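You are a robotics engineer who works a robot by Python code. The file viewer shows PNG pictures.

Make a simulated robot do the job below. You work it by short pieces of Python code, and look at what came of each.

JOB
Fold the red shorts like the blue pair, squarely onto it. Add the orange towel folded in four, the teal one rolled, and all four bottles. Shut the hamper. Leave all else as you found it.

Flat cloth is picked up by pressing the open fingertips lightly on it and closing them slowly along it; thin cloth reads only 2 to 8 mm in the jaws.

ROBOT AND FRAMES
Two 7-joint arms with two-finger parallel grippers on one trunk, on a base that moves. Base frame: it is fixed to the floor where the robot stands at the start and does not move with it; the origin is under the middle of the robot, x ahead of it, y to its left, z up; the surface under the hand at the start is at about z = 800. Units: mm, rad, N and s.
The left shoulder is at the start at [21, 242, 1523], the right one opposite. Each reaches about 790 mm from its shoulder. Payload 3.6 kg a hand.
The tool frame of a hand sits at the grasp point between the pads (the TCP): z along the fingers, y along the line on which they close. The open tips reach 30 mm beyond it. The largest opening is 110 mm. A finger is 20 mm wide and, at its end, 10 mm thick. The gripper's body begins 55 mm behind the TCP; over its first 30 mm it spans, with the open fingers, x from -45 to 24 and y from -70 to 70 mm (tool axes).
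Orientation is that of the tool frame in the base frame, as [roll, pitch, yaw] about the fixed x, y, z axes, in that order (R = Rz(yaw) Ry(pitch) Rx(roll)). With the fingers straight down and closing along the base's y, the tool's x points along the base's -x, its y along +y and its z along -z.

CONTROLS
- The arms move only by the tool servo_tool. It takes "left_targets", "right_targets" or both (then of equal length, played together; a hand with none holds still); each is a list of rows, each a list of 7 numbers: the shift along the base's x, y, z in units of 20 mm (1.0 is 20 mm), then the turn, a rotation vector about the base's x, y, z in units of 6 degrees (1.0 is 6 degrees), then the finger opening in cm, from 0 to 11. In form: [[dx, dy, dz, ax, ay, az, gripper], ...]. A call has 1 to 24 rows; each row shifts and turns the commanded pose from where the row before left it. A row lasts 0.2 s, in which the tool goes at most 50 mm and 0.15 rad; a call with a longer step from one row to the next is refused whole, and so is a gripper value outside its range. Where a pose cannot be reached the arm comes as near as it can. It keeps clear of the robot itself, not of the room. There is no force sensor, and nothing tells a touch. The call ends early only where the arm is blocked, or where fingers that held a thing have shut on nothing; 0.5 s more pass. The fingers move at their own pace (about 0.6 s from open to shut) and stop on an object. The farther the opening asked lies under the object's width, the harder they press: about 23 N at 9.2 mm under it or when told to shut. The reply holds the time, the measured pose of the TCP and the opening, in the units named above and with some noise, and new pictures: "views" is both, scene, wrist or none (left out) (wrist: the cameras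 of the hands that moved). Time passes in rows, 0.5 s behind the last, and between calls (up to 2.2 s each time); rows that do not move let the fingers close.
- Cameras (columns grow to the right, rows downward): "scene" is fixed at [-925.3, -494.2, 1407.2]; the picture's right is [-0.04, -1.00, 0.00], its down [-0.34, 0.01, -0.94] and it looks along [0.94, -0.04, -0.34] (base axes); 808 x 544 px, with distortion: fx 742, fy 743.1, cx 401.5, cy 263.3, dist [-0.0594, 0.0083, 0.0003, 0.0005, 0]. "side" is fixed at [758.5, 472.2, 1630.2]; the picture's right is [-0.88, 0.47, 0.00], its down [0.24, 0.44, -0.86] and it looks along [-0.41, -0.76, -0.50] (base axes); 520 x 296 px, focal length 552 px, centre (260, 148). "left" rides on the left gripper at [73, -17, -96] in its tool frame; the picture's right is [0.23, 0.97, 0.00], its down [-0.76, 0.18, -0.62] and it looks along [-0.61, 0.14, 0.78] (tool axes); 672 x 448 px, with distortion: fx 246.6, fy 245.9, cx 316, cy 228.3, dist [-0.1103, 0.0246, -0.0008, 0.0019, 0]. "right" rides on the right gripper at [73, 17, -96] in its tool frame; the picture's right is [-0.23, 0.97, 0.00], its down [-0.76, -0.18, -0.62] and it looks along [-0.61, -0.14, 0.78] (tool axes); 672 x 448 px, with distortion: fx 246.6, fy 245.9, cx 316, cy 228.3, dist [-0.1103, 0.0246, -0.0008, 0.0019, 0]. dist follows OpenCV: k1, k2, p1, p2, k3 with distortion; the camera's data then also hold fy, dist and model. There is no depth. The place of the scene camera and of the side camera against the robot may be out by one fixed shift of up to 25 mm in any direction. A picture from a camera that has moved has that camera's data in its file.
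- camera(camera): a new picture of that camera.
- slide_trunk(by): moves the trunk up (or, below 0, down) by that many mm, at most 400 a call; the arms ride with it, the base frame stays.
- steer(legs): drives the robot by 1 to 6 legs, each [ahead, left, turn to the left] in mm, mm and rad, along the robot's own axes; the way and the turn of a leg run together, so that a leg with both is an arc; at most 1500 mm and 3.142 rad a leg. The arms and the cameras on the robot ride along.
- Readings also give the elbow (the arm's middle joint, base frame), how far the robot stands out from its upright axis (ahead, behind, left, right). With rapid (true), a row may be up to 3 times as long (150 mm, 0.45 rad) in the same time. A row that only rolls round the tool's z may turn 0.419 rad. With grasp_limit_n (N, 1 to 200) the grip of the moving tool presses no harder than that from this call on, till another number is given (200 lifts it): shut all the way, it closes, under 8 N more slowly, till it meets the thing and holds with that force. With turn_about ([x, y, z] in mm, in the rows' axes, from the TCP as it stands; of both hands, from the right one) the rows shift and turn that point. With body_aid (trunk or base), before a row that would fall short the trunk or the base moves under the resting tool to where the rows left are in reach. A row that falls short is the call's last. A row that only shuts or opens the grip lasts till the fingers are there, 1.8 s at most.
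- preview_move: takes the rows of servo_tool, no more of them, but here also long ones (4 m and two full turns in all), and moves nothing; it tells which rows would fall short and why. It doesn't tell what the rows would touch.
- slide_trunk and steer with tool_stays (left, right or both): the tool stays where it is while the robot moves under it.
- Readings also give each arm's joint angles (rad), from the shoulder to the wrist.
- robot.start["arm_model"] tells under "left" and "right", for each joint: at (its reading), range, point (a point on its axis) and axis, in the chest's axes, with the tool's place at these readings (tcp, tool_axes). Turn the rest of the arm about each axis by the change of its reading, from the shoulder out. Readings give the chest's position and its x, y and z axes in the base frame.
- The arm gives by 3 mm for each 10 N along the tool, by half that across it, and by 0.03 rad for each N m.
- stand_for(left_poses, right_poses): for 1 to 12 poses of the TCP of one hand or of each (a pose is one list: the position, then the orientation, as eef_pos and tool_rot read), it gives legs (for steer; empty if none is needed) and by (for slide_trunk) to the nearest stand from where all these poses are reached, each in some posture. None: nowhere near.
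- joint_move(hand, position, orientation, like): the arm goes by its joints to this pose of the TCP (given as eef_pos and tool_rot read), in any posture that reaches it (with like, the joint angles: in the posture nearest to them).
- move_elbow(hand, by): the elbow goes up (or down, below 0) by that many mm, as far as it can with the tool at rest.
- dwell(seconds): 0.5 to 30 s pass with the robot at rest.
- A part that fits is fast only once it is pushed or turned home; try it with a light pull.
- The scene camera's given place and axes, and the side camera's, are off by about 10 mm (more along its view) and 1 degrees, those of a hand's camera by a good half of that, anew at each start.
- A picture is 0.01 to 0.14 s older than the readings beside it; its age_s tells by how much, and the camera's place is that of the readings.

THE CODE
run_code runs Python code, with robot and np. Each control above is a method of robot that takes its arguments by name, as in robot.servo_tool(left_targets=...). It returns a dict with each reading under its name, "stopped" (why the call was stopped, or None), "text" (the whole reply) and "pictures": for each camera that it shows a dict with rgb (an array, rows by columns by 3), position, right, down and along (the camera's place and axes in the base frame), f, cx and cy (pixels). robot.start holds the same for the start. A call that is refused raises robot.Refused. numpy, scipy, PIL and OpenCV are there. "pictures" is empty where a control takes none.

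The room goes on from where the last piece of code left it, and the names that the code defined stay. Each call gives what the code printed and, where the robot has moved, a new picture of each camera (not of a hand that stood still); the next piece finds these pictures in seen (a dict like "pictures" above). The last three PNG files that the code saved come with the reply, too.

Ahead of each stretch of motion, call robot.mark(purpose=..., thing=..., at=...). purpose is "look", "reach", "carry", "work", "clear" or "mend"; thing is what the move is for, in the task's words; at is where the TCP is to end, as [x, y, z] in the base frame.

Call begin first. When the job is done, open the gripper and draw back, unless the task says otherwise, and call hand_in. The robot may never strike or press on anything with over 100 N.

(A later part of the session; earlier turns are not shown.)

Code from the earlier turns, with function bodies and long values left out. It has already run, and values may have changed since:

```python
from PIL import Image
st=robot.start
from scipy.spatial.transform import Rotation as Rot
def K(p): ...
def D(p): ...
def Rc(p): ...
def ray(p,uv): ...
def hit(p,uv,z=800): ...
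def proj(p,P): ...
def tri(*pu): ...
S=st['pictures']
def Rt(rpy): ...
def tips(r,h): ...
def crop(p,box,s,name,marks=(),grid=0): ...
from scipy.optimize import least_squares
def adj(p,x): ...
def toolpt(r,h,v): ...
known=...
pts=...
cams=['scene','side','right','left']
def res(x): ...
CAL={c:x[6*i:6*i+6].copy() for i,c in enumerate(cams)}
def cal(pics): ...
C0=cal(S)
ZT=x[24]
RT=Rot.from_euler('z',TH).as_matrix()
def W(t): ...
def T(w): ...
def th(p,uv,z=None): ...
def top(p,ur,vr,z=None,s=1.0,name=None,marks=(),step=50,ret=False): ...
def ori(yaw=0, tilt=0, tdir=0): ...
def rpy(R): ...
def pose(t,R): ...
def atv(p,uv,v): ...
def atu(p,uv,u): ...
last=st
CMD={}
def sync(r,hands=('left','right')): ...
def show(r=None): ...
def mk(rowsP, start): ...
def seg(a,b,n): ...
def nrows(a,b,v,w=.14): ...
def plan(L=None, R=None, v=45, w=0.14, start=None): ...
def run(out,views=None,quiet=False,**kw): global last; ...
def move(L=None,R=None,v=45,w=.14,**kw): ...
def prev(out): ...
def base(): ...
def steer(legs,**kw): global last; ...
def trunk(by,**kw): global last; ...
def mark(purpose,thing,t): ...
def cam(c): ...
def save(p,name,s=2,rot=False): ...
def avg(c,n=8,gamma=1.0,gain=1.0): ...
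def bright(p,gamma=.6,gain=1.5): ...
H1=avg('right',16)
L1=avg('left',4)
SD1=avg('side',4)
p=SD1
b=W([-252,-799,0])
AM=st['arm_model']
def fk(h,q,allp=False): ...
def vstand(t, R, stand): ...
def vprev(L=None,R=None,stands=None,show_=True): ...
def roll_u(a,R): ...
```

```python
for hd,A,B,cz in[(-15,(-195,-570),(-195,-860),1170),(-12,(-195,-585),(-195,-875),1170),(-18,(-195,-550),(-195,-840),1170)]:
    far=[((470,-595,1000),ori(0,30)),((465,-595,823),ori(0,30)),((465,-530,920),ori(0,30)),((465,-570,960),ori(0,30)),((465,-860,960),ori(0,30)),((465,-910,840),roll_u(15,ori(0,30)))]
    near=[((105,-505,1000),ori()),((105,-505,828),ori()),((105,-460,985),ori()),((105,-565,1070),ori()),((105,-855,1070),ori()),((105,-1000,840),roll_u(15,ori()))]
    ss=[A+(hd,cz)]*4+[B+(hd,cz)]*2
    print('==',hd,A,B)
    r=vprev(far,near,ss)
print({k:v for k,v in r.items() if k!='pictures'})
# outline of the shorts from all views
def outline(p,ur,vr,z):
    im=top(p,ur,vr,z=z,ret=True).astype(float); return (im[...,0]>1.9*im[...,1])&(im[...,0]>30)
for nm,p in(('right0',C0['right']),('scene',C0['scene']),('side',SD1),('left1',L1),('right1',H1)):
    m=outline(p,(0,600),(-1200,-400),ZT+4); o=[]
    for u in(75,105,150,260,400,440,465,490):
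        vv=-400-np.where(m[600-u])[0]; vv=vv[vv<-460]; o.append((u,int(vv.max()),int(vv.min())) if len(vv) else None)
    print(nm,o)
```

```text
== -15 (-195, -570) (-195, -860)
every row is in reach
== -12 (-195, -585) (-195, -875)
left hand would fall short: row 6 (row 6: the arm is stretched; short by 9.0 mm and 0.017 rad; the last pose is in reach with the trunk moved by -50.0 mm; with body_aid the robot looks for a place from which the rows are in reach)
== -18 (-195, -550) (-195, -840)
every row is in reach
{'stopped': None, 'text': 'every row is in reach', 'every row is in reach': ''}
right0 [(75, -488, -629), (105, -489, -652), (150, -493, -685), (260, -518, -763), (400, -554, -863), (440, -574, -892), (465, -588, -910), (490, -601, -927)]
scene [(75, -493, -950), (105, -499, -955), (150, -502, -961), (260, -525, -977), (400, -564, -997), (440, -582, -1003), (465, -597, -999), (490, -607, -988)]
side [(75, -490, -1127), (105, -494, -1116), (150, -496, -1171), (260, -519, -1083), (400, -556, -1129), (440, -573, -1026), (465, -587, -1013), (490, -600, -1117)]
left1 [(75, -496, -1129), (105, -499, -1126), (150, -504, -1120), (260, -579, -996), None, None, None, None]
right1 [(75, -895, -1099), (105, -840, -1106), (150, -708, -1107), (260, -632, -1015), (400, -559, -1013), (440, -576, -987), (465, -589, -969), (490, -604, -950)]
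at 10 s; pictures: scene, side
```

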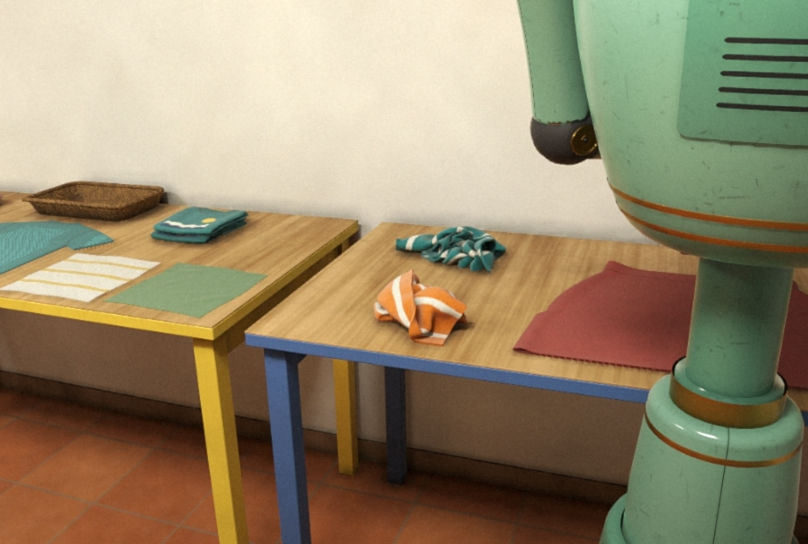

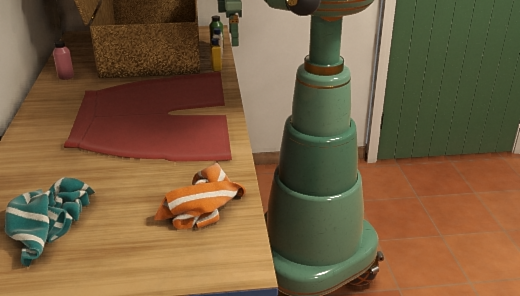

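```python
crop(bright(L1,.8,1.3),(80,70,360,250),5,'a.png',[],20)
crop(bright(L1,.8,1.3),(380,110,660,300),5,'b.png',[],20)
crop(bright(H1,.8,1.5),(410,0,672,250),4,'c.png',[],20)
st1=last
```

```text
at 10 s; pictures: a.png, b.png, c.png
```

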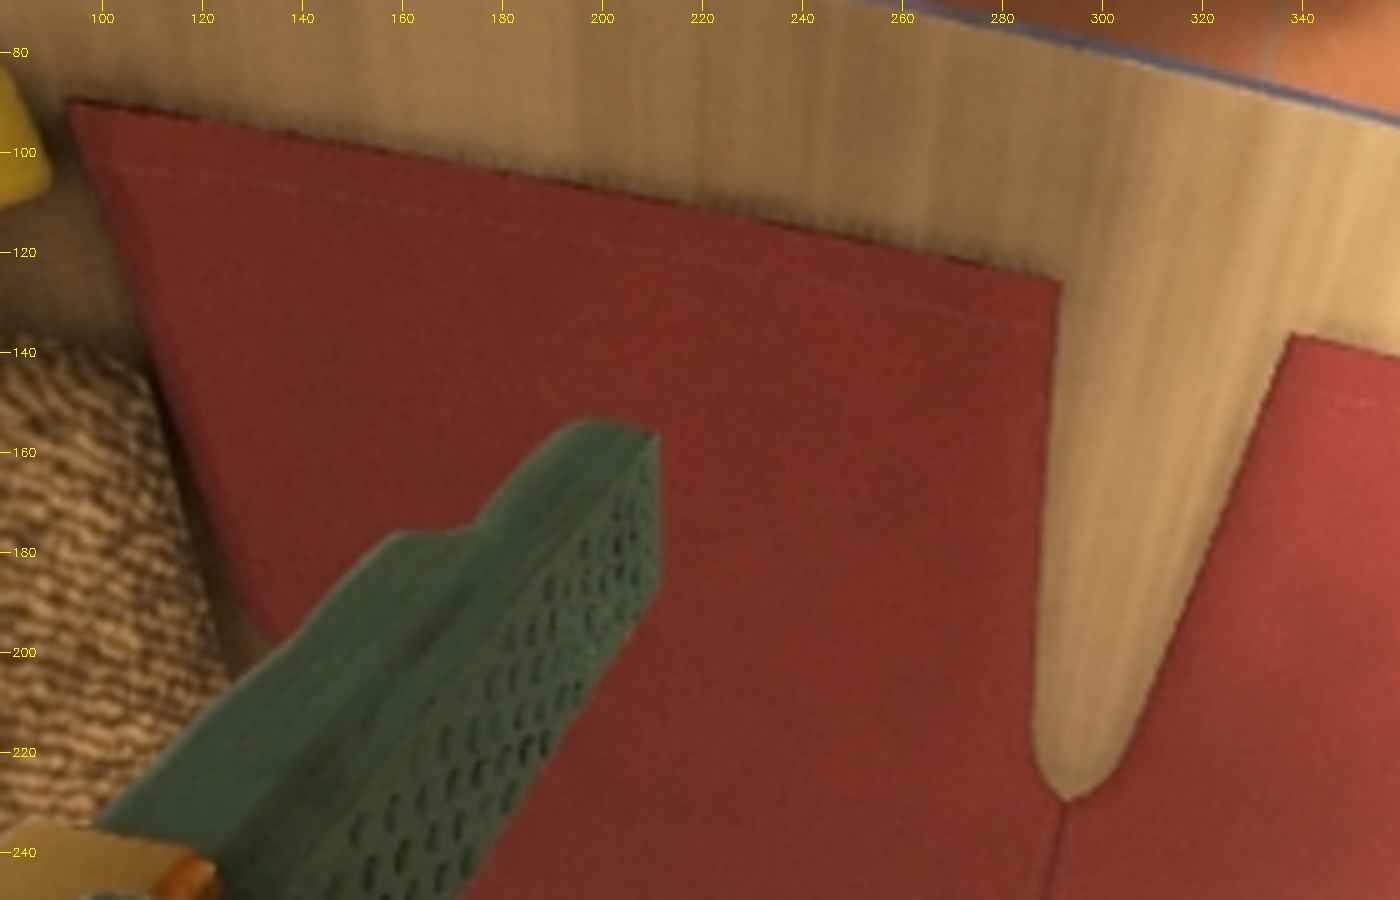

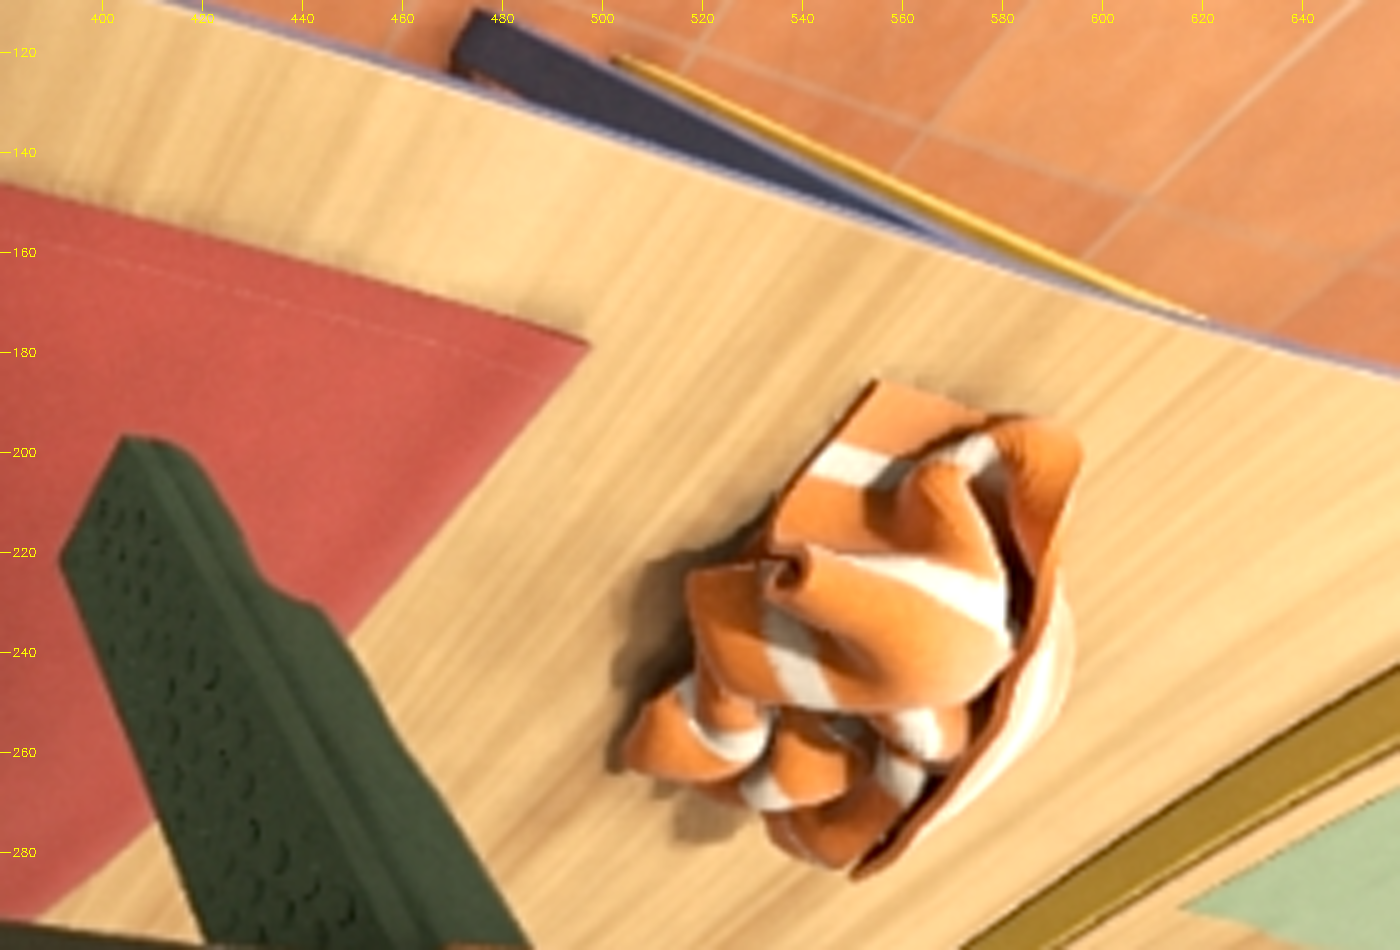

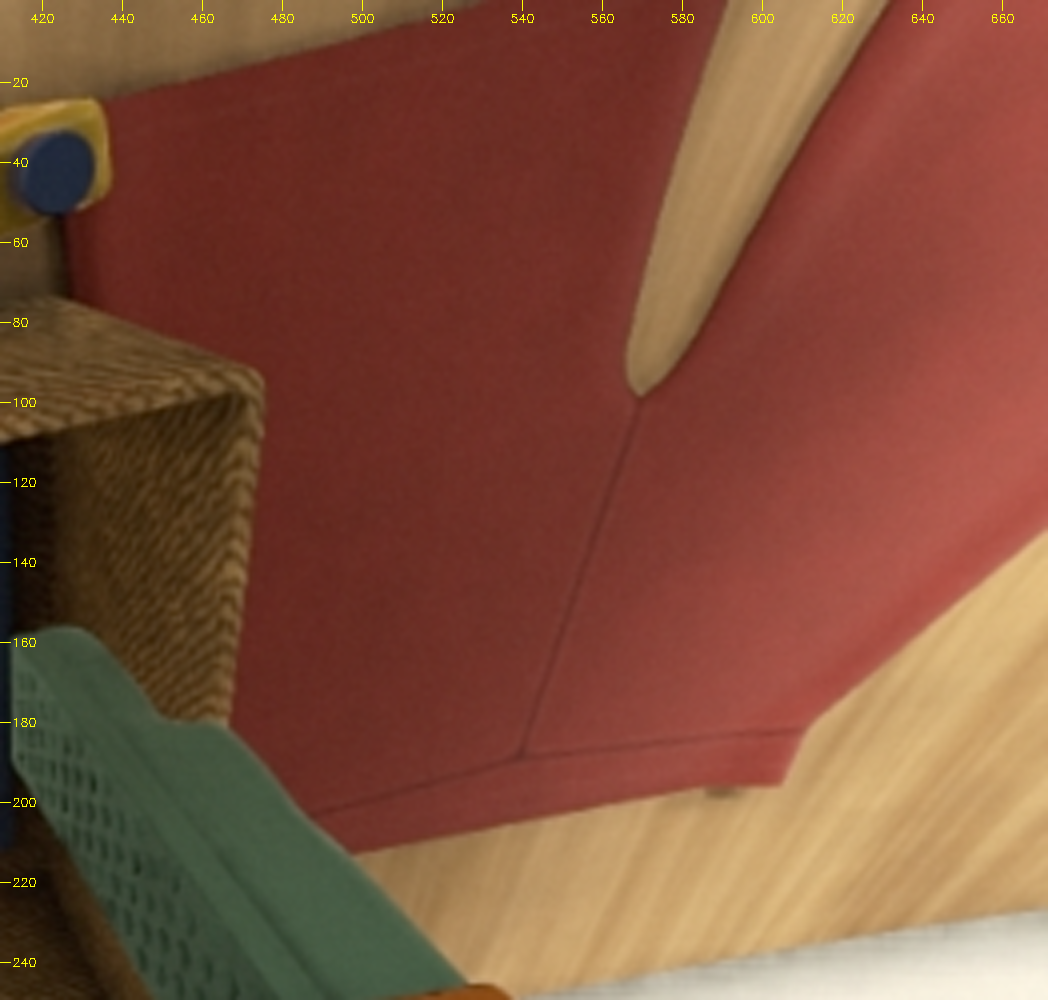

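```python
def raw(c): return robot.camera(camera=c)['pictures'][c]
V={'scene':('scene',S['scene']),'side':('side',S['side']),'right':('right',S['right']),'left':('left',S['left']),'L1':('left',raw('left')),'H1':('right',raw('right'))}
known+= [('side',tips(st1,'left')[1],(234.5,44.5))]
known=[k for k in known]+[('left',toolpt(st,'left',[-10,-55,30]),(211.5,187))]
pts[6][0]['L1']=(497.5,178.5); pts[8][0]['L1']=(293,229.5); pts[8][0]['H1']=(569.5,98.5); pts[9][0]['H1']=(539.5,188.5); pts[10][0]['L1']=(338,136); pts[11][0]['L1']=(555,185.5); pts[7][0]['H1']=(605,195.5)
pts+=[({'scene':(729.5,378.5),'L1':(291.5,126)},0,4),({'L1':(109,140),'H1':(423.5,74),'side':(199.5,73)},0,0),({'H1':(135,84),'side':(227,25)},0,0)]
def BA():
    global CAL,ZT
    vs=list(V); hv=[k for k in vs if V[k][0] in('left','right')]; nb=24+6*len(hv)
    X0=[tri(*[(V[c][1],uv) for c,uv in o.items()])[0] for o,_,_ in pts]
    def res(x):
        r=[];C={};Ck={}
        for k in vs:
            i=cams.index(V[k][0]);xx=x[6*i:6*i+6];Ck[k]=adj(V[k][1],xx)
            if k in hv:
                j=24+6*hv.index(k);xx=xx+x[j:j+6];r+=list(x[j:j+3]/2.0)+list(x[j+3:j+6]/.004)
            C[k]=adj(V[k][1],xx)
        zt=x[nb:nb+2];P=x[nb+2:].reshape(-1,3)
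        for i,c in enumerate(cams):
            s=(18,.017) if i<2 else (4,.01)
            r+=list(x[6*i:6*i+3]/s[0])+list(x[6*i+3:6*i+6]/s[1])
        for c,Pk,uv in known: r+=list((proj(Ck[c],Pk)[0]-uv)/(1.5))
        for (o,k,dz),Pk in zip(pts,P):
            for c,uv in o.items(): r+=list((proj(C[c],Pk)[0]-uv)/.8)
            if k is not None: r.append((Pk[2]-zt[k]-dz)/2)
        return np.array(r)
    sol=least_squares(res,np.r_[np.zeros(nb),800,800,np.ravel(X0)],x_scale='jac',loss='soft_l1');x=sol.x
    print(x[:nb].reshape(-1,6)*[1,1,1,57,57,57],x[nb:nb+2],T(x[nb+2:].reshape(-1,3)),np.sqrt((sol.fun**2).mean()))
    CAL={c:x[6*i:6*i+6].copy() for i,c in enumerate(cams)};ZT=x[nb]
BA()
for k,uv in(('L1',[(497.5,178.5),(93,89.5),(293,229.5)]),('H1',[(569.5,98.5),(539.5,188.5)]),('right',[(104.5,71.5),(48,260)])):
    print(k,th(adj(V[k][1],CAL[V[k][0]]),uv,ZT+4))
```

```text
[[ 1.21 12.87  9.47  0.68  0.36 -1.08]
 [ 9.42 17.53 13.83  0.33  0.5   0.28]
 [ 2.03 -2.79  2.88  0.45  0.53 -0.53]
 [ 2.91  2.47  4.98 -0.14 -0.66 -0.18]
 [-0.45  2.23 -1.01  0.18  0.06 -0.02]
 [-0.38 -0.14  0.25 -0.05 -0.    0.01]
 [ 1.17  0.17  0.29 -0.   -0.07 -0.04]
 [ 0.03  0.19 -0.18 -0.03  0.06 -0.08]] [796.94 797.05] [[    1.03    -0.01   796.88]
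 [   27.01   115.22   799.48]
 [  271.89   100.66   798.51]
 [   39.12   360.78   798.03]
 [  286.2    346.87   797.79]
 [    1.47    72.34   795.33]
 [   62.65  -491.48   803.62]
 [  537.21  -615.21   808.8 ]
 [  250.2   -806.78   799.55]
 [  477.19  -807.65   800.35]
 [   63.56  -772.78   800.74]
 [   47.55  -369.85   800.94]
 [   63.97  -842.45   800.55]
 [  140.42 -1123.06   797.89]
 [    5.7  -1692.14   796.89]] 0.5305835212925608
L1 [[   63.78  -491.08   800.94]
 [   67.03 -1128.13   800.94]
 [  250.13  -808.93   800.94]]
H1 [[ 248.41 -809.34  800.94]
 [ 475.15 -807.39  800.94]]
right [[  60.3  -491.05  800.94]
 [ 470.8  -801.18  800.94]]
at 10 s; pictures: none, as the robot has not moved
```

```python
def goto(u,v,hd,**kw):
    b=base(); th_=np.radians(hd-b[2]); d=Rot.from_euler('z',-b[2],degrees=True).apply([u-b[0],v-b[1],0])[:2]
    if abs(th_)>1e-4:
        A=np.array([[np.sin(th_),-(1-np.cos(th_))],[1-np.cos(th_),np.sin(th_)]])/th_; d=np.linalg.solve(A,d)
    return steer([[d[0],d[1],th_]],**kw)
def vs(t,R,stand):
    p,R2=vstand(t,R,stand); return T(p),R2
SA=(-195,-565,-16,1170)
l=vs((455,-603,935),ori(0,30),SA); r_=vs((105,-510,935),ori(),SA); print(l[0],r_[0])
out=plan(L=[((250,-700,1200),vs((0,0,0),ori(0,15),SA)[1],85),l+(60,)],R=[((120,-980,1280),ori(8),85),r_+(60,)],v=48)
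prev(out)
```

```text
[ 384.28 -660.08 1288.3 ] [  22.17 -664.64 1288.3 ]
every row is in reach
at 10 s; pictures: scene, side
```

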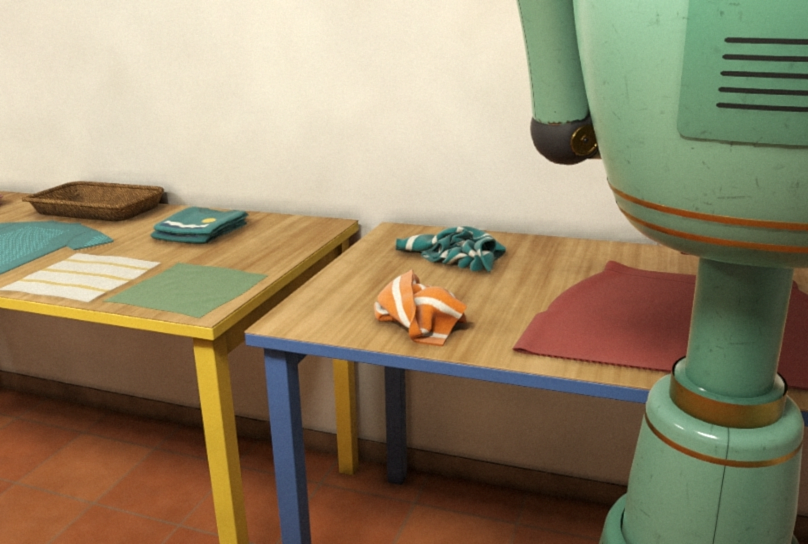

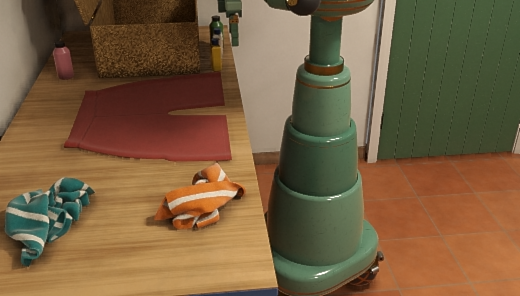

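```python
mark('reach','red shorts',[105,-510,935])
run(out)
goto(*SA[:3])
```

```text
left T [ 383.6 -659.7 1287.7] err [-0.7  0.4 -0.6] z [ 0.48  0.14 -0.87] y [-0.27  0.96 -0.  ] grip 60.0 elb [  50. -539. 1387.] q [ 1.06  0.13 -0.75  1.1   0.93 -1.85  1.42]
right T [  21.8 -664.7 1287.9] err [-0.4 -0.1 -0.4] z [-0.  0. -1.] y [-0.27  0.96  0.  ] grip 60.0 elb [  45. -946. 1415.] q [ 1.19 -0.22 -1.4   1.61  2.04 -2.31  2.32]
base [-252.02 -798.21] -0.4 chest [-251.64 -800.85 1523.1 ] t 14.9 stopped None
left T [ 454.  -600.  1288.2] err [0. 0. 0.] z [ 0.5   0.   -0.87] y [-0.01  1.   -0.  ] grip 60.0 elb [ 171. -386. 1397.] q [ 1.09  0.17 -0.86  1.1   1.   -1.82  1.47]
right T [ 103.9 -509.3 1288.4] err [0. 0. 0.] z [-0.  0. -1.] y [-0.  1.  0.] grip 60.0 elb [  52. -785. 1416.] q [ 1.19 -0.22 -1.4   1.61  2.04 -2.31  2.32]
base [-199.05 -563.42] -15.8 chest [-195.71 -567.59 1523.8 ] t 17.8 stopped None
at 18 s; pictures: scene, right, left, side
```

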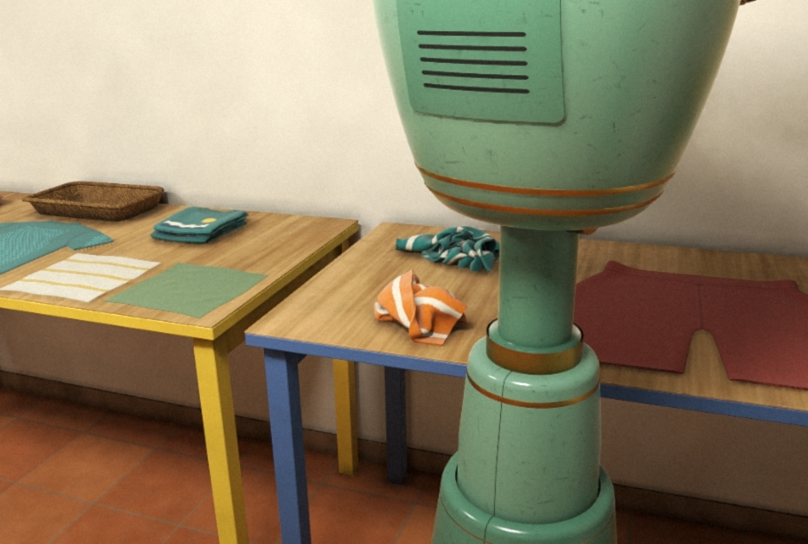

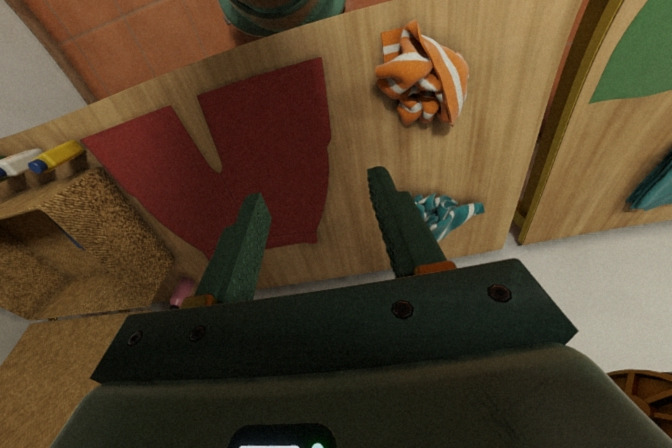

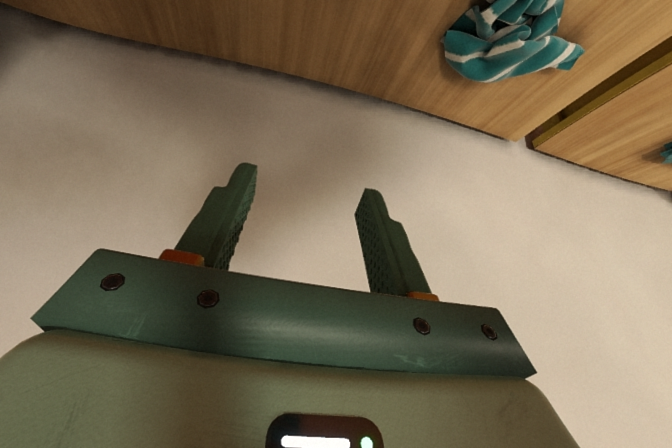

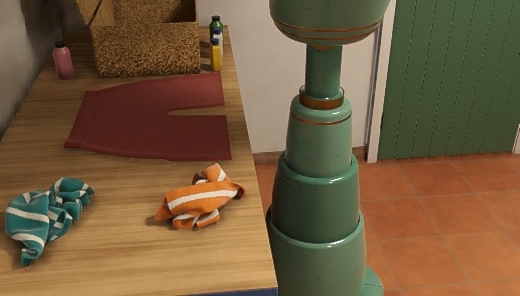

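```python
p=cam('side'); R2=avg('right',4); L2=avg('left',4)
for uv in [(269,2),(271,20),(280,34),(298,45),(305,55)]:
    print(uv,atv(p,[uv],-567).round())
top(R2,(-50,750),(-1300,100),z=ZT+3,s=1.1,name='a.png')
```

```text
(269, 2) [[ -49. -567. 1217.]]
(271, 20) [[ -55. -567. 1170.]]
(280, 34) [[ -79. -567. 1132.]]
(298, 45) [[-128. -567. 1100.]]
(305, 55) [[-148. -567. 1071.]]
at 18 s; pictures: a.png
```

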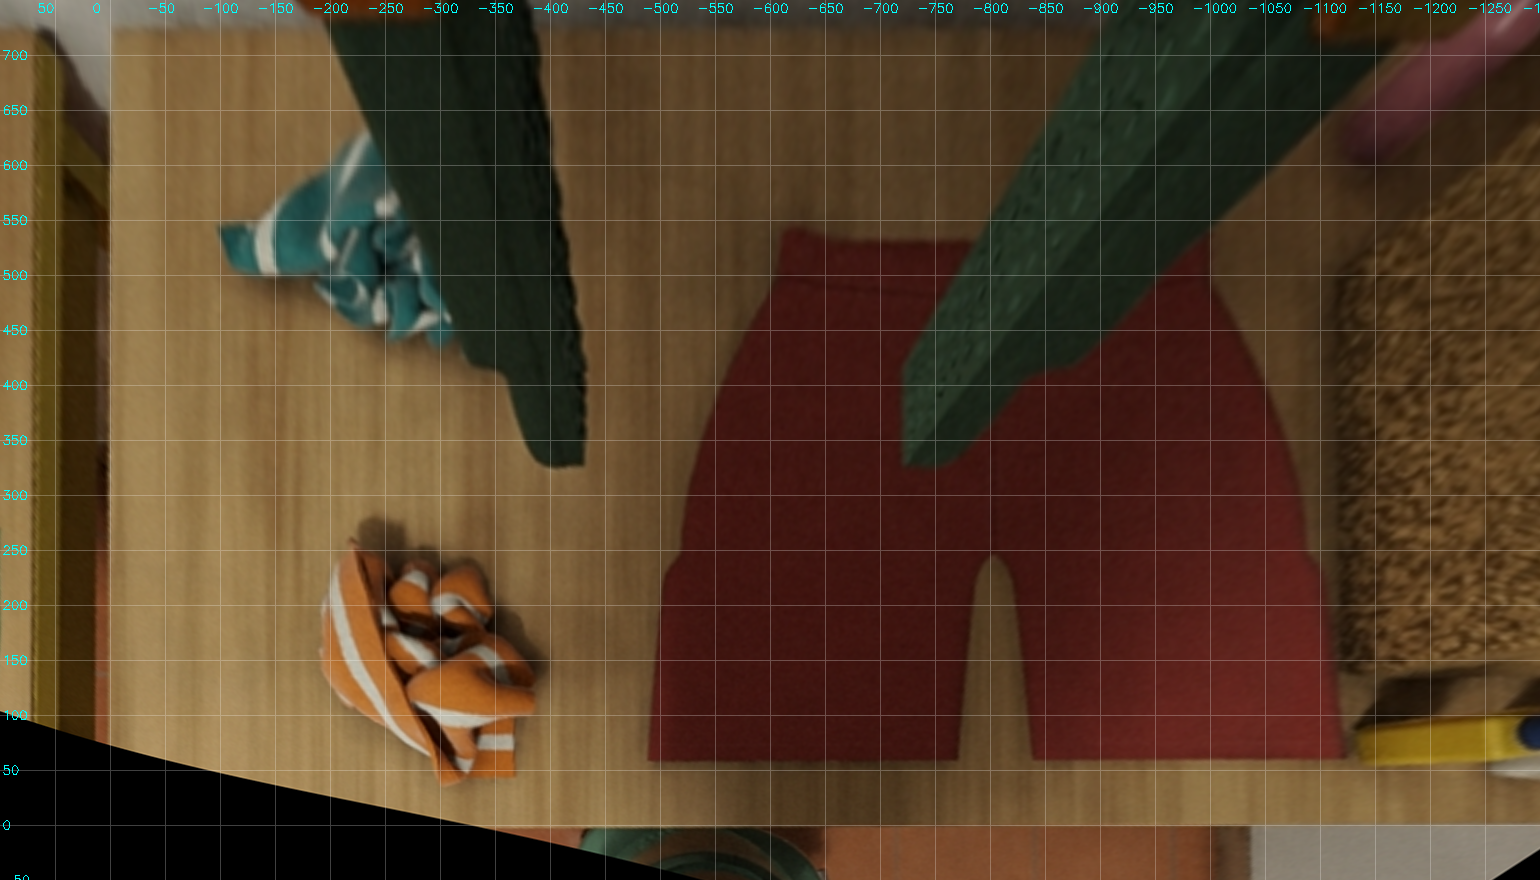

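```python
def tcp(tip,R): return np.array(tip,float)-30*(RT.T@R)[:,2]
trunk(-353)
RL=ori(0,30);RR=ori()
mark('reach','red shorts',[105,-507,845])
move(L=[(tcp((470,-605,ZT+22),RL),RL,60)],R=[(tcp((105,-507,ZT+17),RR),RR,60)],v=30)
```

```text
left T [ 454.5 -598.4  936.1] err [0. 0. 0.] z [ 0.5   0.   -0.87] y [-0.01  1.   -0.  ] grip 60.0 elb [ 209. -371. 1004.] q [ 1.1   0.24 -0.79  1.45  1.08 -2.1   1.67]
right T [ 103.8 -507.3  935.8] err [0. 0. 0.] z [-0.  0. -1.] y [-0.  1.  0.] grip 60.0 elb [ 120. -783. 1211.] q [ 1.91 -0.29 -1.81  1.76  2.12 -1.49  2.17]
base [-199.03 -563.2 ] -15.8 chest [-140.63 -581.46 1171.2 ] t 22.8 stopped None
left T [ 455.  -605.   844.1] err [ 0.   0.  -0.8] z [ 0.5   0.   -0.87] y [-0.  1. -0.] grip 60.0 elb [ 192. -370.  979.] q [ 1.02  0.24 -0.89  1.31  0.87 -1.77  1.55]
right T [ 105.1 -507.2  843.1] err [ 0.1 -0.2 -0.8] z [ 0.  0. -1.] y [-0.  1.  0.] grip 60.0 elb [ 122. -778. 1133.] q [ 1.65 -0.31 -1.95  1.66  1.87 -1.45  2.16]
base [-198.99 -563.29] -15.8 chest [-140.63 -581.46 1171.1 ] t 24.1 stopped None
at 24 s; pictures: scene, right, left, side
```

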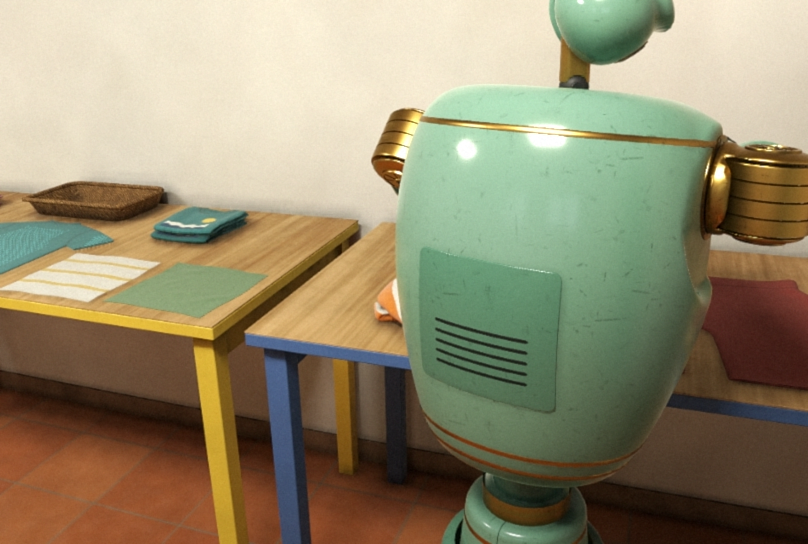

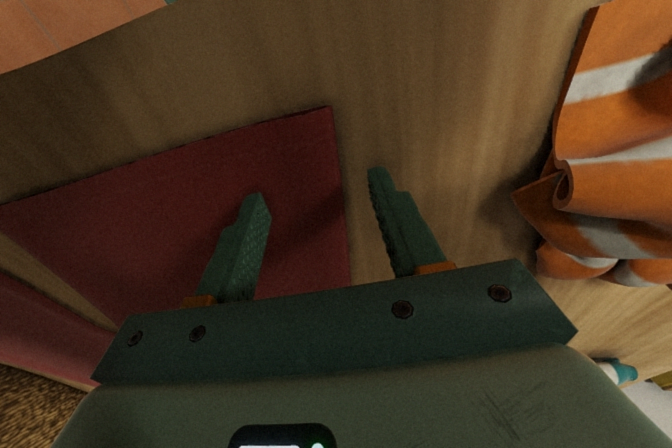

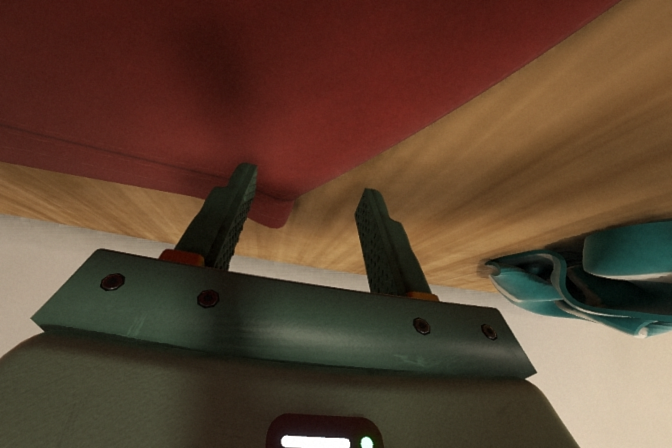

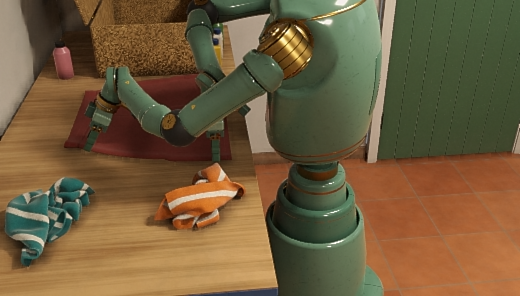

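```python
print(np.array(last['chest axes'])@RT)
pr=avg('right',4);pl=avg('left',4)
top(bright(pr,.8,1.5),(0,250),(-650,-300),z=ZT+4,s=3,name='a.png',marks=[(105,-477),(105,-537)],step=25)
top(bright(pl,.8,1.2),(340,600),(-750,-450),z=ZT+6,s=3,name='b.png',marks=[(462,-575),(462,-635)],step=25)
print(th(pr,[(331,106)],ZT+6))
```

```text
[[ 0.95 -0.27 -0.16]
 [ 0.27  0.96 -0.  ]
 [ 0.16 -0.04  0.99]]
[[  62.22 -488.34  802.94]]
at 24 s; pictures: a.png, b.png
```

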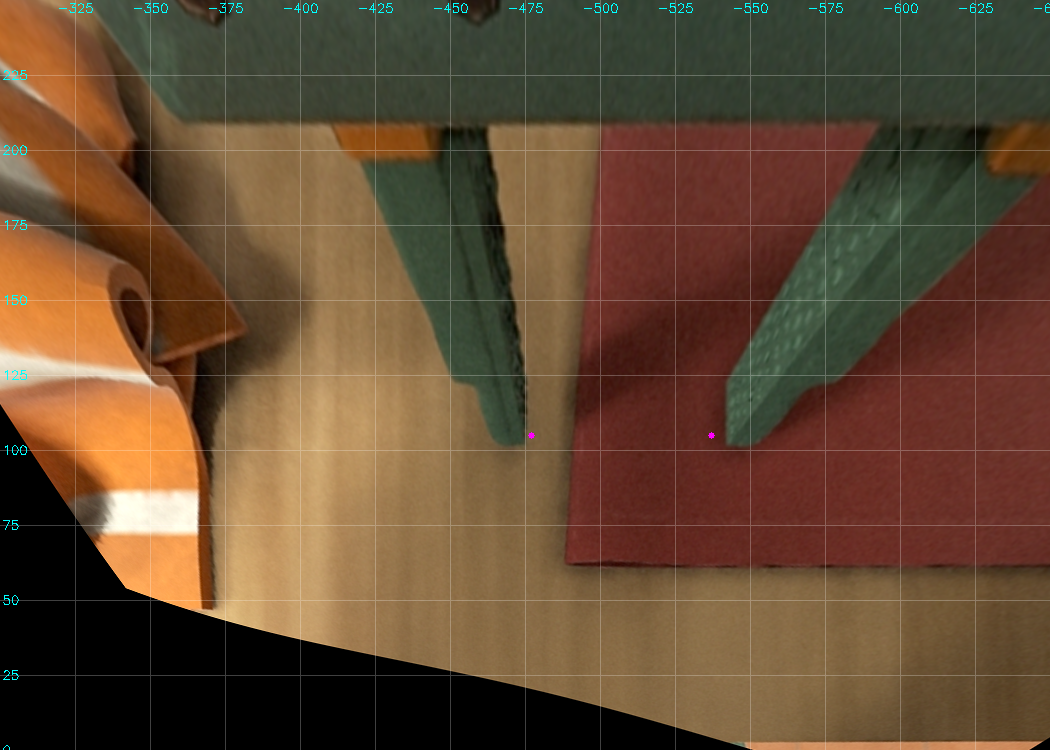

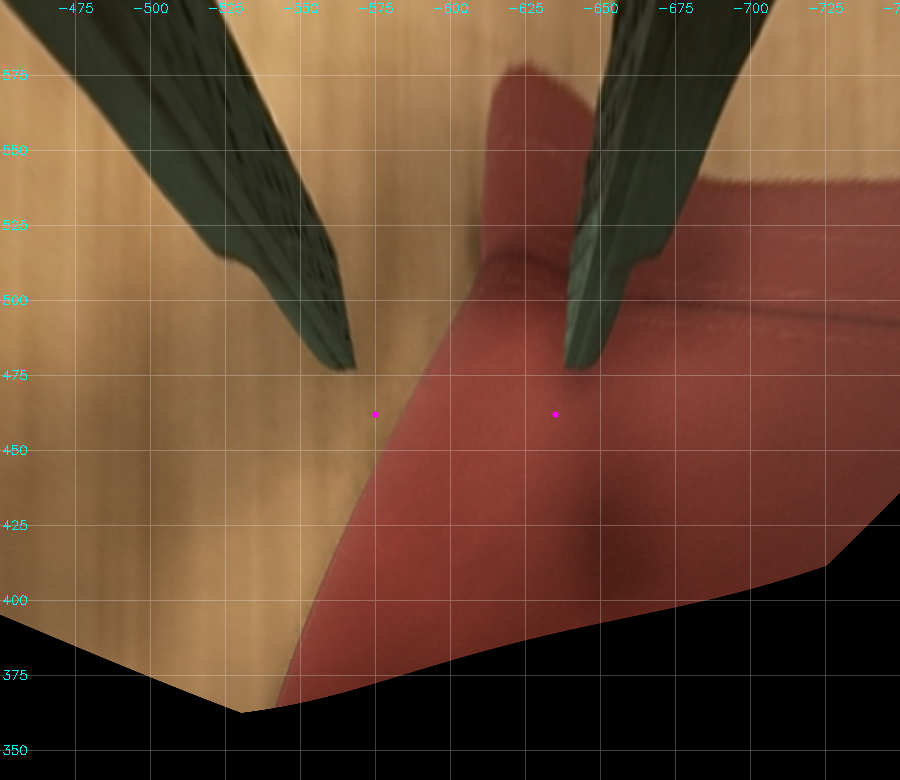

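```python
mark('reach','red shorts',[98,-505,827])
move(L=[(tcp((484,-607,ZT+5+1),RL),RL,60,10)],R=[(tcp((98,-505,ZT+1),RR),RR,60,10)])
```

```text
left T [ 467.6 -607.7  832.7] err [-1.4 -0.7  3.8] z [ 0.5  -0.01 -0.87] y [ 0.    1.   -0.01] grip 59.9 elb [ 195. -378.  984.] q [ 1.04  0.21 -0.91  1.21  0.84 -1.66  1.49]
right T [  99.2 -505.3  830.6] err [ 1.2 -0.3  2.7] z [ 0.01 -0.01 -1.  ] y [-0.01  1.   -0.01] grip 60.2 elb [ 118. -779. 1112.] q [ 1.57 -0.31 -1.94  1.65  1.82 -1.51  2.19]
base [-198.99 -563.29] -15.8 chest [-141.67 -581.01 1171.6 ] t 25.2 stopped None
at 25 s; pictures: scene, right, left, side
```

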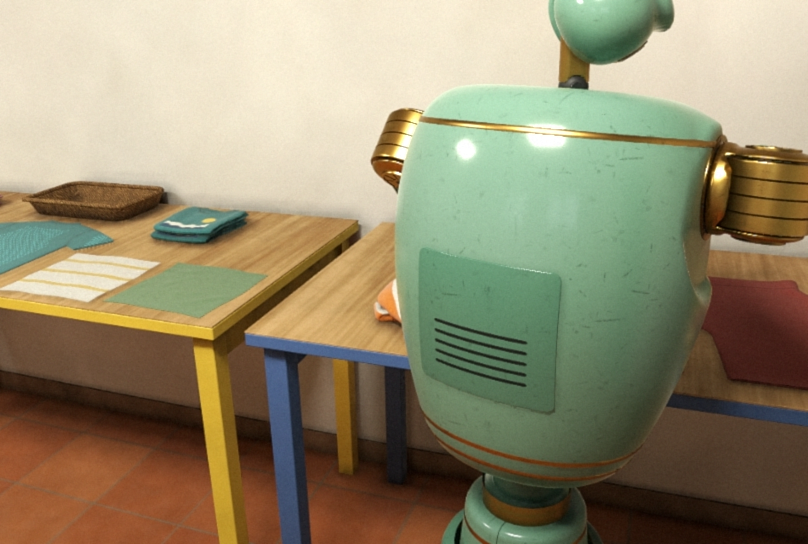

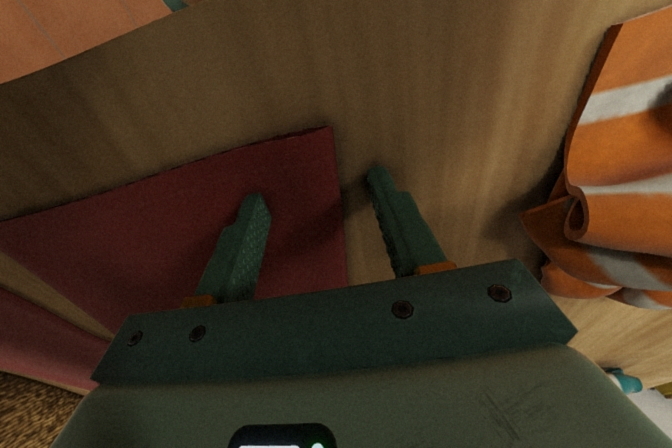

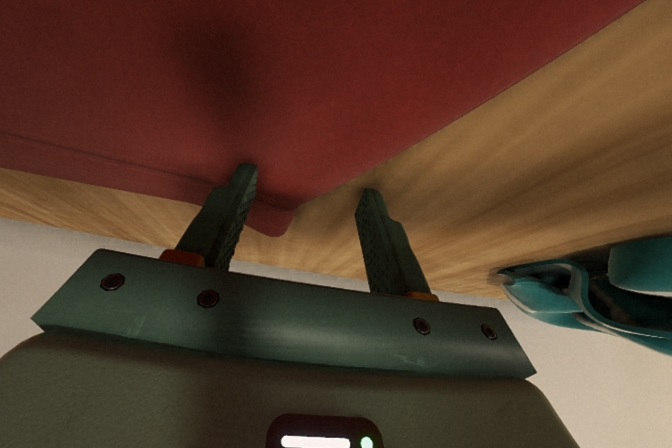

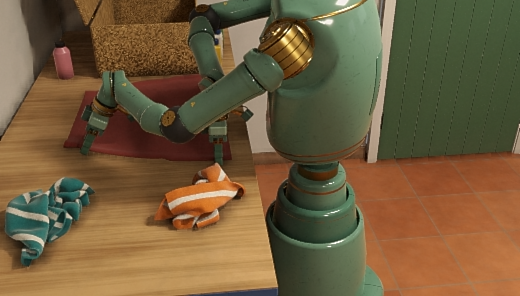

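```python
def cur(h): return T(CMD[h][0])
def closing(hands,n=8,dz=0,g=0,shift=(0,0,0),hold=2):
    out={}
    for h in hands:
        a=tuple(CMD[h]); b=(a[0]+RT@np.array(shift,float)+[0,0,dz],a[1],float(g)); out[h]=seg(a,b,n)+[b]*hold
    return out
mark('work','red shorts',[98,-505,829])
run(closing(['left','right'],8,1.5))
```

```text
left T [ 468.2 -608.   832.8] err [-0.8 -1.   2.4] z [ 0.5  -0.   -0.86] y [ 0.  1. -0.] grip 3.4 elb [ 194. -379.  983.] q [ 1.04  0.21 -0.91  1.21  0.83 -1.67  1.49]
right T [  99.1 -506.2  831.2] err [ 1.1 -1.2  1.8] z [ 0.  0. -1.] y [-0.  1.  0.] grip 12.0 elb [ 118. -780. 1112.] q [ 1.57 -0.31 -1.94  1.66  1.82 -1.51  2.19]
base [-198.99 -563.29] -15.8 chest [-141.39 -581.44 1171.3 ] t 28.8 stopped None
at 29 s; pictures: scene, right, left, side
```

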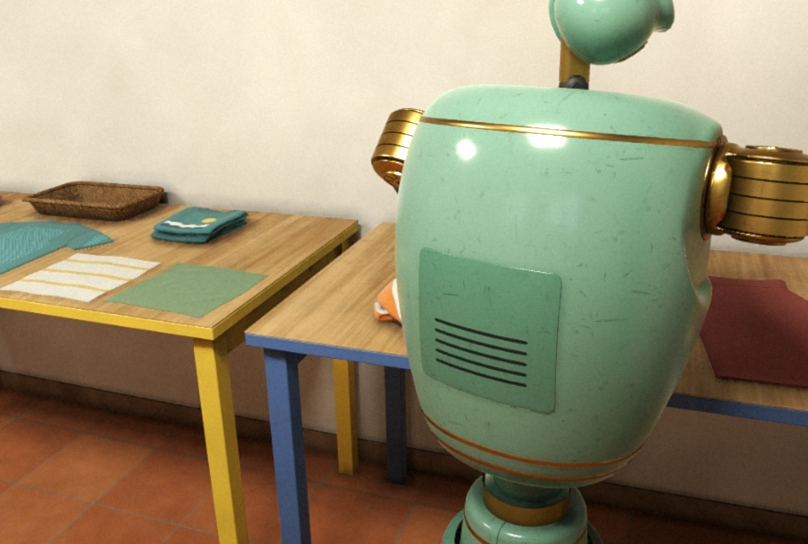

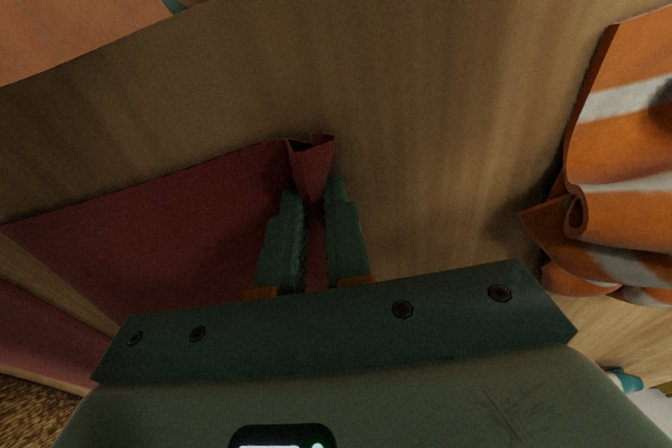

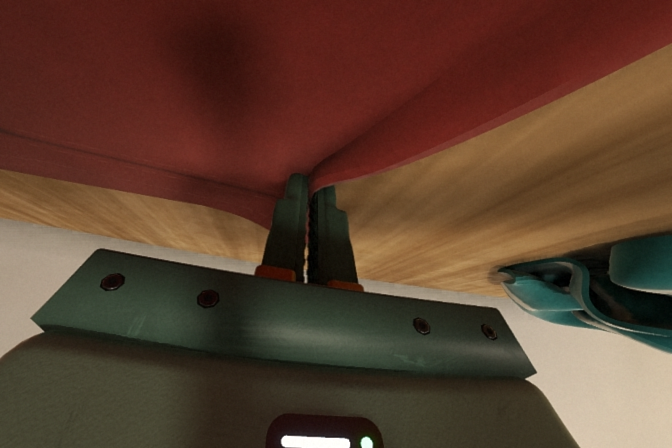

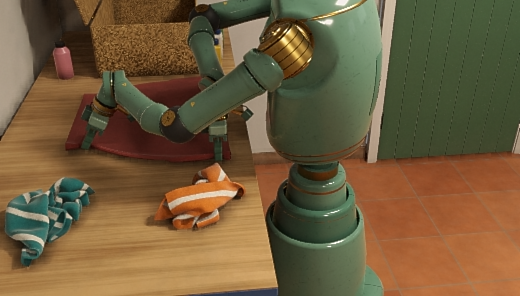

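```python
pr=avg('right',4);pl=avg('left',4);ps=avg('side',4);pc=avg('scene',2)
crop(bright(pr,.7,2),(230,100,400,260),6,'a.png')
crop(bright(pl,.7,1.5),(220,110,420,290),5,'b.png')
Image.fromarray(np.hstack([top(ps,(0,620),(-1200,-400),z=ZT+4,s=1.2),top(pc,(0,620),(-1100,-700),z=ZT+4,s=1.2)])).save('c.png')
```

```text
at 29 s; pictures: a.png, b.png, c.png
```

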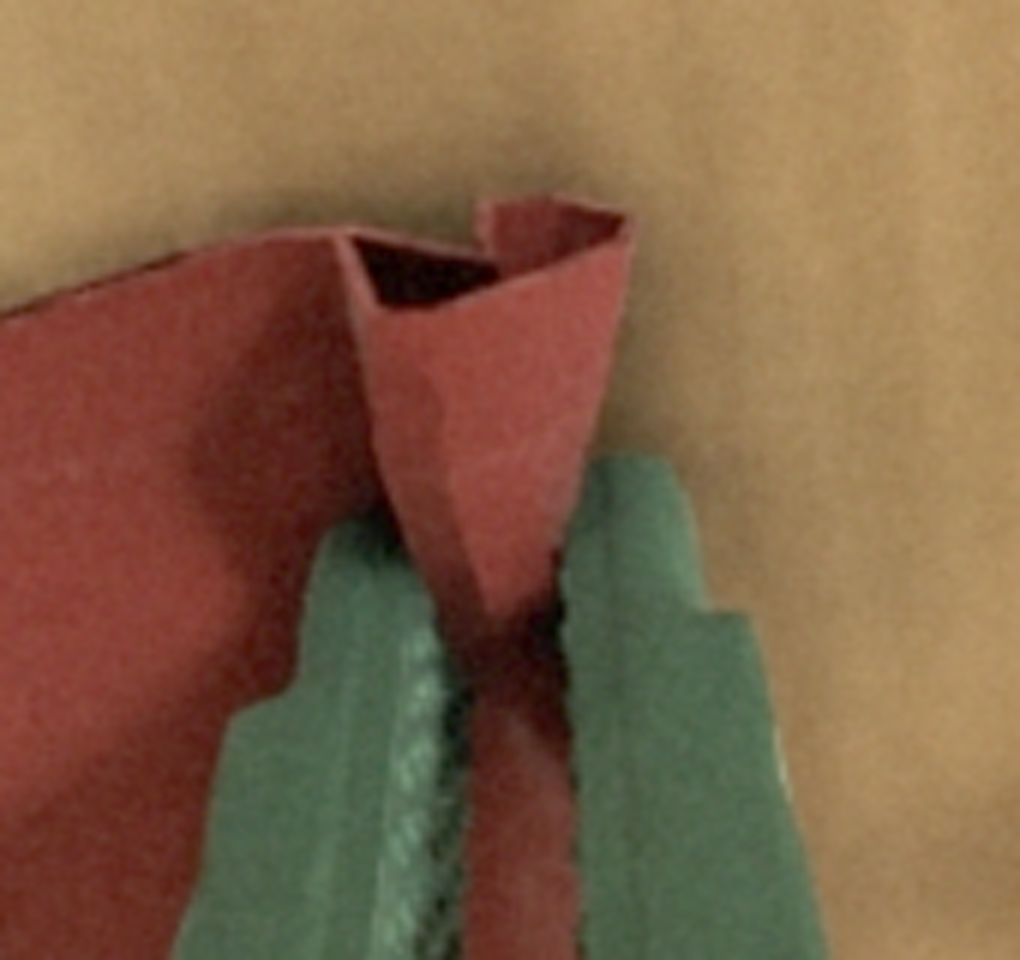

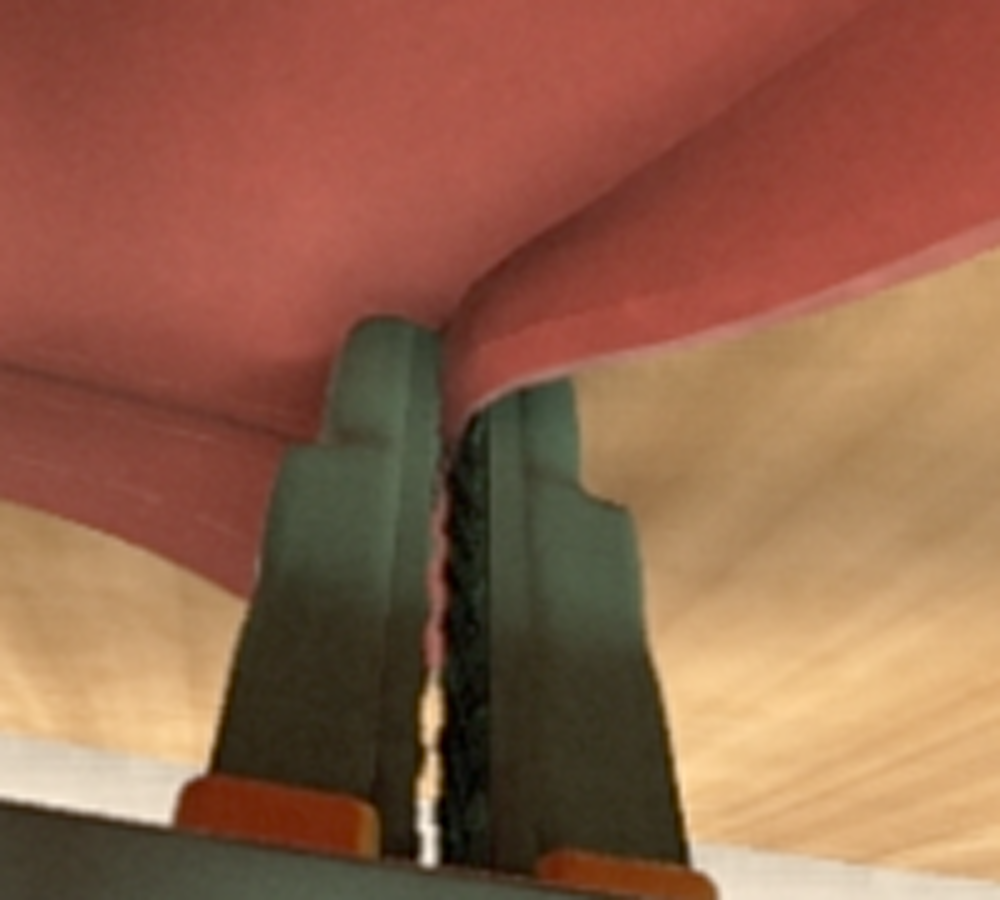

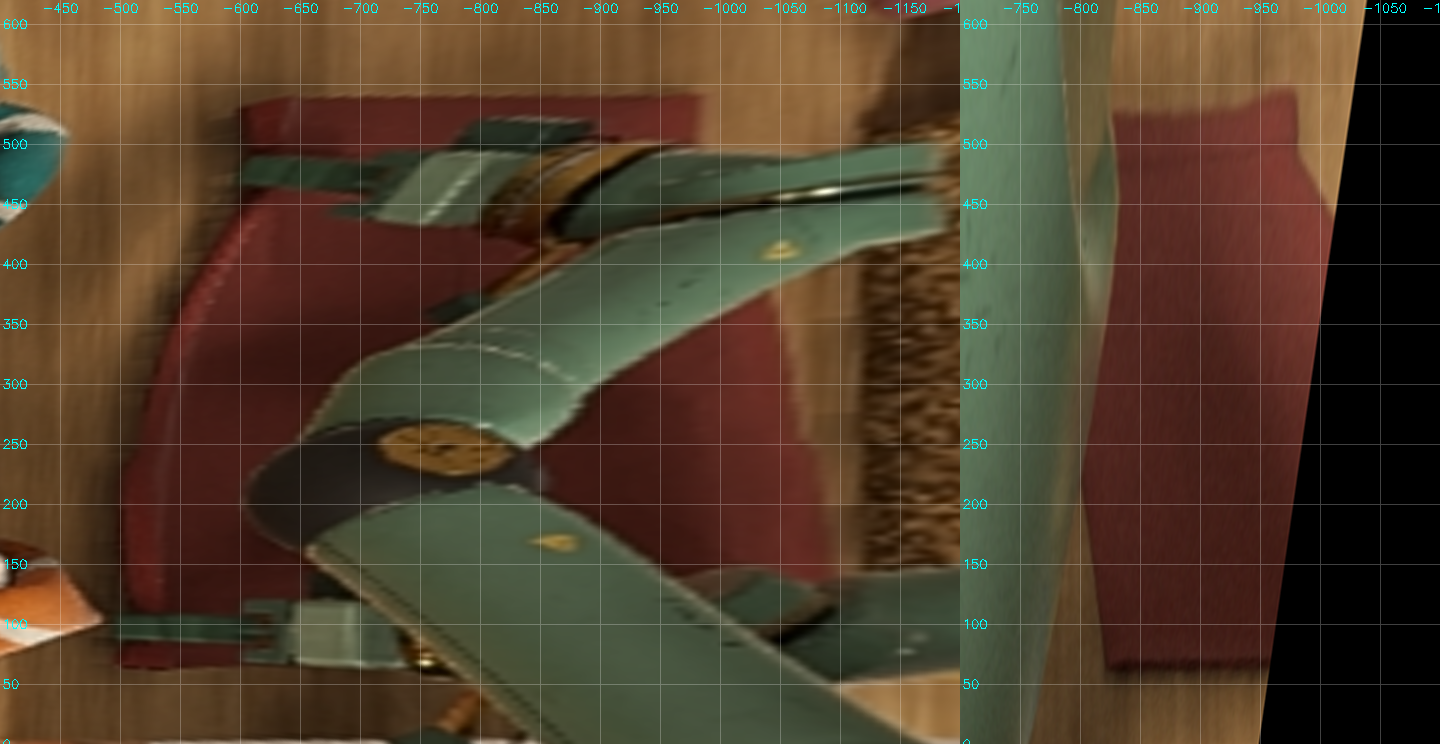

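```python
def tp(tip,R,g=None,v=None): return (tcp(tip,R),R,g)+((v,) if v else ())
Z0=800
out=plan(L=[tp((484,-590,Z0+45),RL,0),tp((483,-578,Z0+95),RL,0),tp((483,-580,Z0+135),RL,0)],
         R=[tp((98,-497,Z0+70),RR,0),tp((98,-500,Z0+148),RR,0),tp((98,-522,Z0+212),RR,0)],v=25)
r=prev(out)
if 'every row' in r['text']:
    mark('work','red shorts',[98,-522,1042]); run(out)
```

```text
every row is in reach
left T [ 468.  -581.6  960.4] err [ 0.  -1.6 -0.6] z [ 0.5   0.   -0.87] y [-0.  1.  0.] grip 3.2 elb [ 218. -362. 1017.] q [ 1.15  0.28 -0.76  1.45  1.15 -2.13  1.64]
right T [  97.5 -522.1 1041.6] err [-0.5 -0.1 -0.4] z [-0.  0. -1.] y [-0.  1.  0.] grip 9.3 elb [ 113. -810. 1258.] q [ 2.04 -0.2  -1.56  1.81  2.39 -1.75  2.26]
base [-198.99 -563.29] -15.8 chest [-140.32 -581.45 1170.3 ] t 32.0 stopped None
at 32 s; pictures: scene, right, left, side
```

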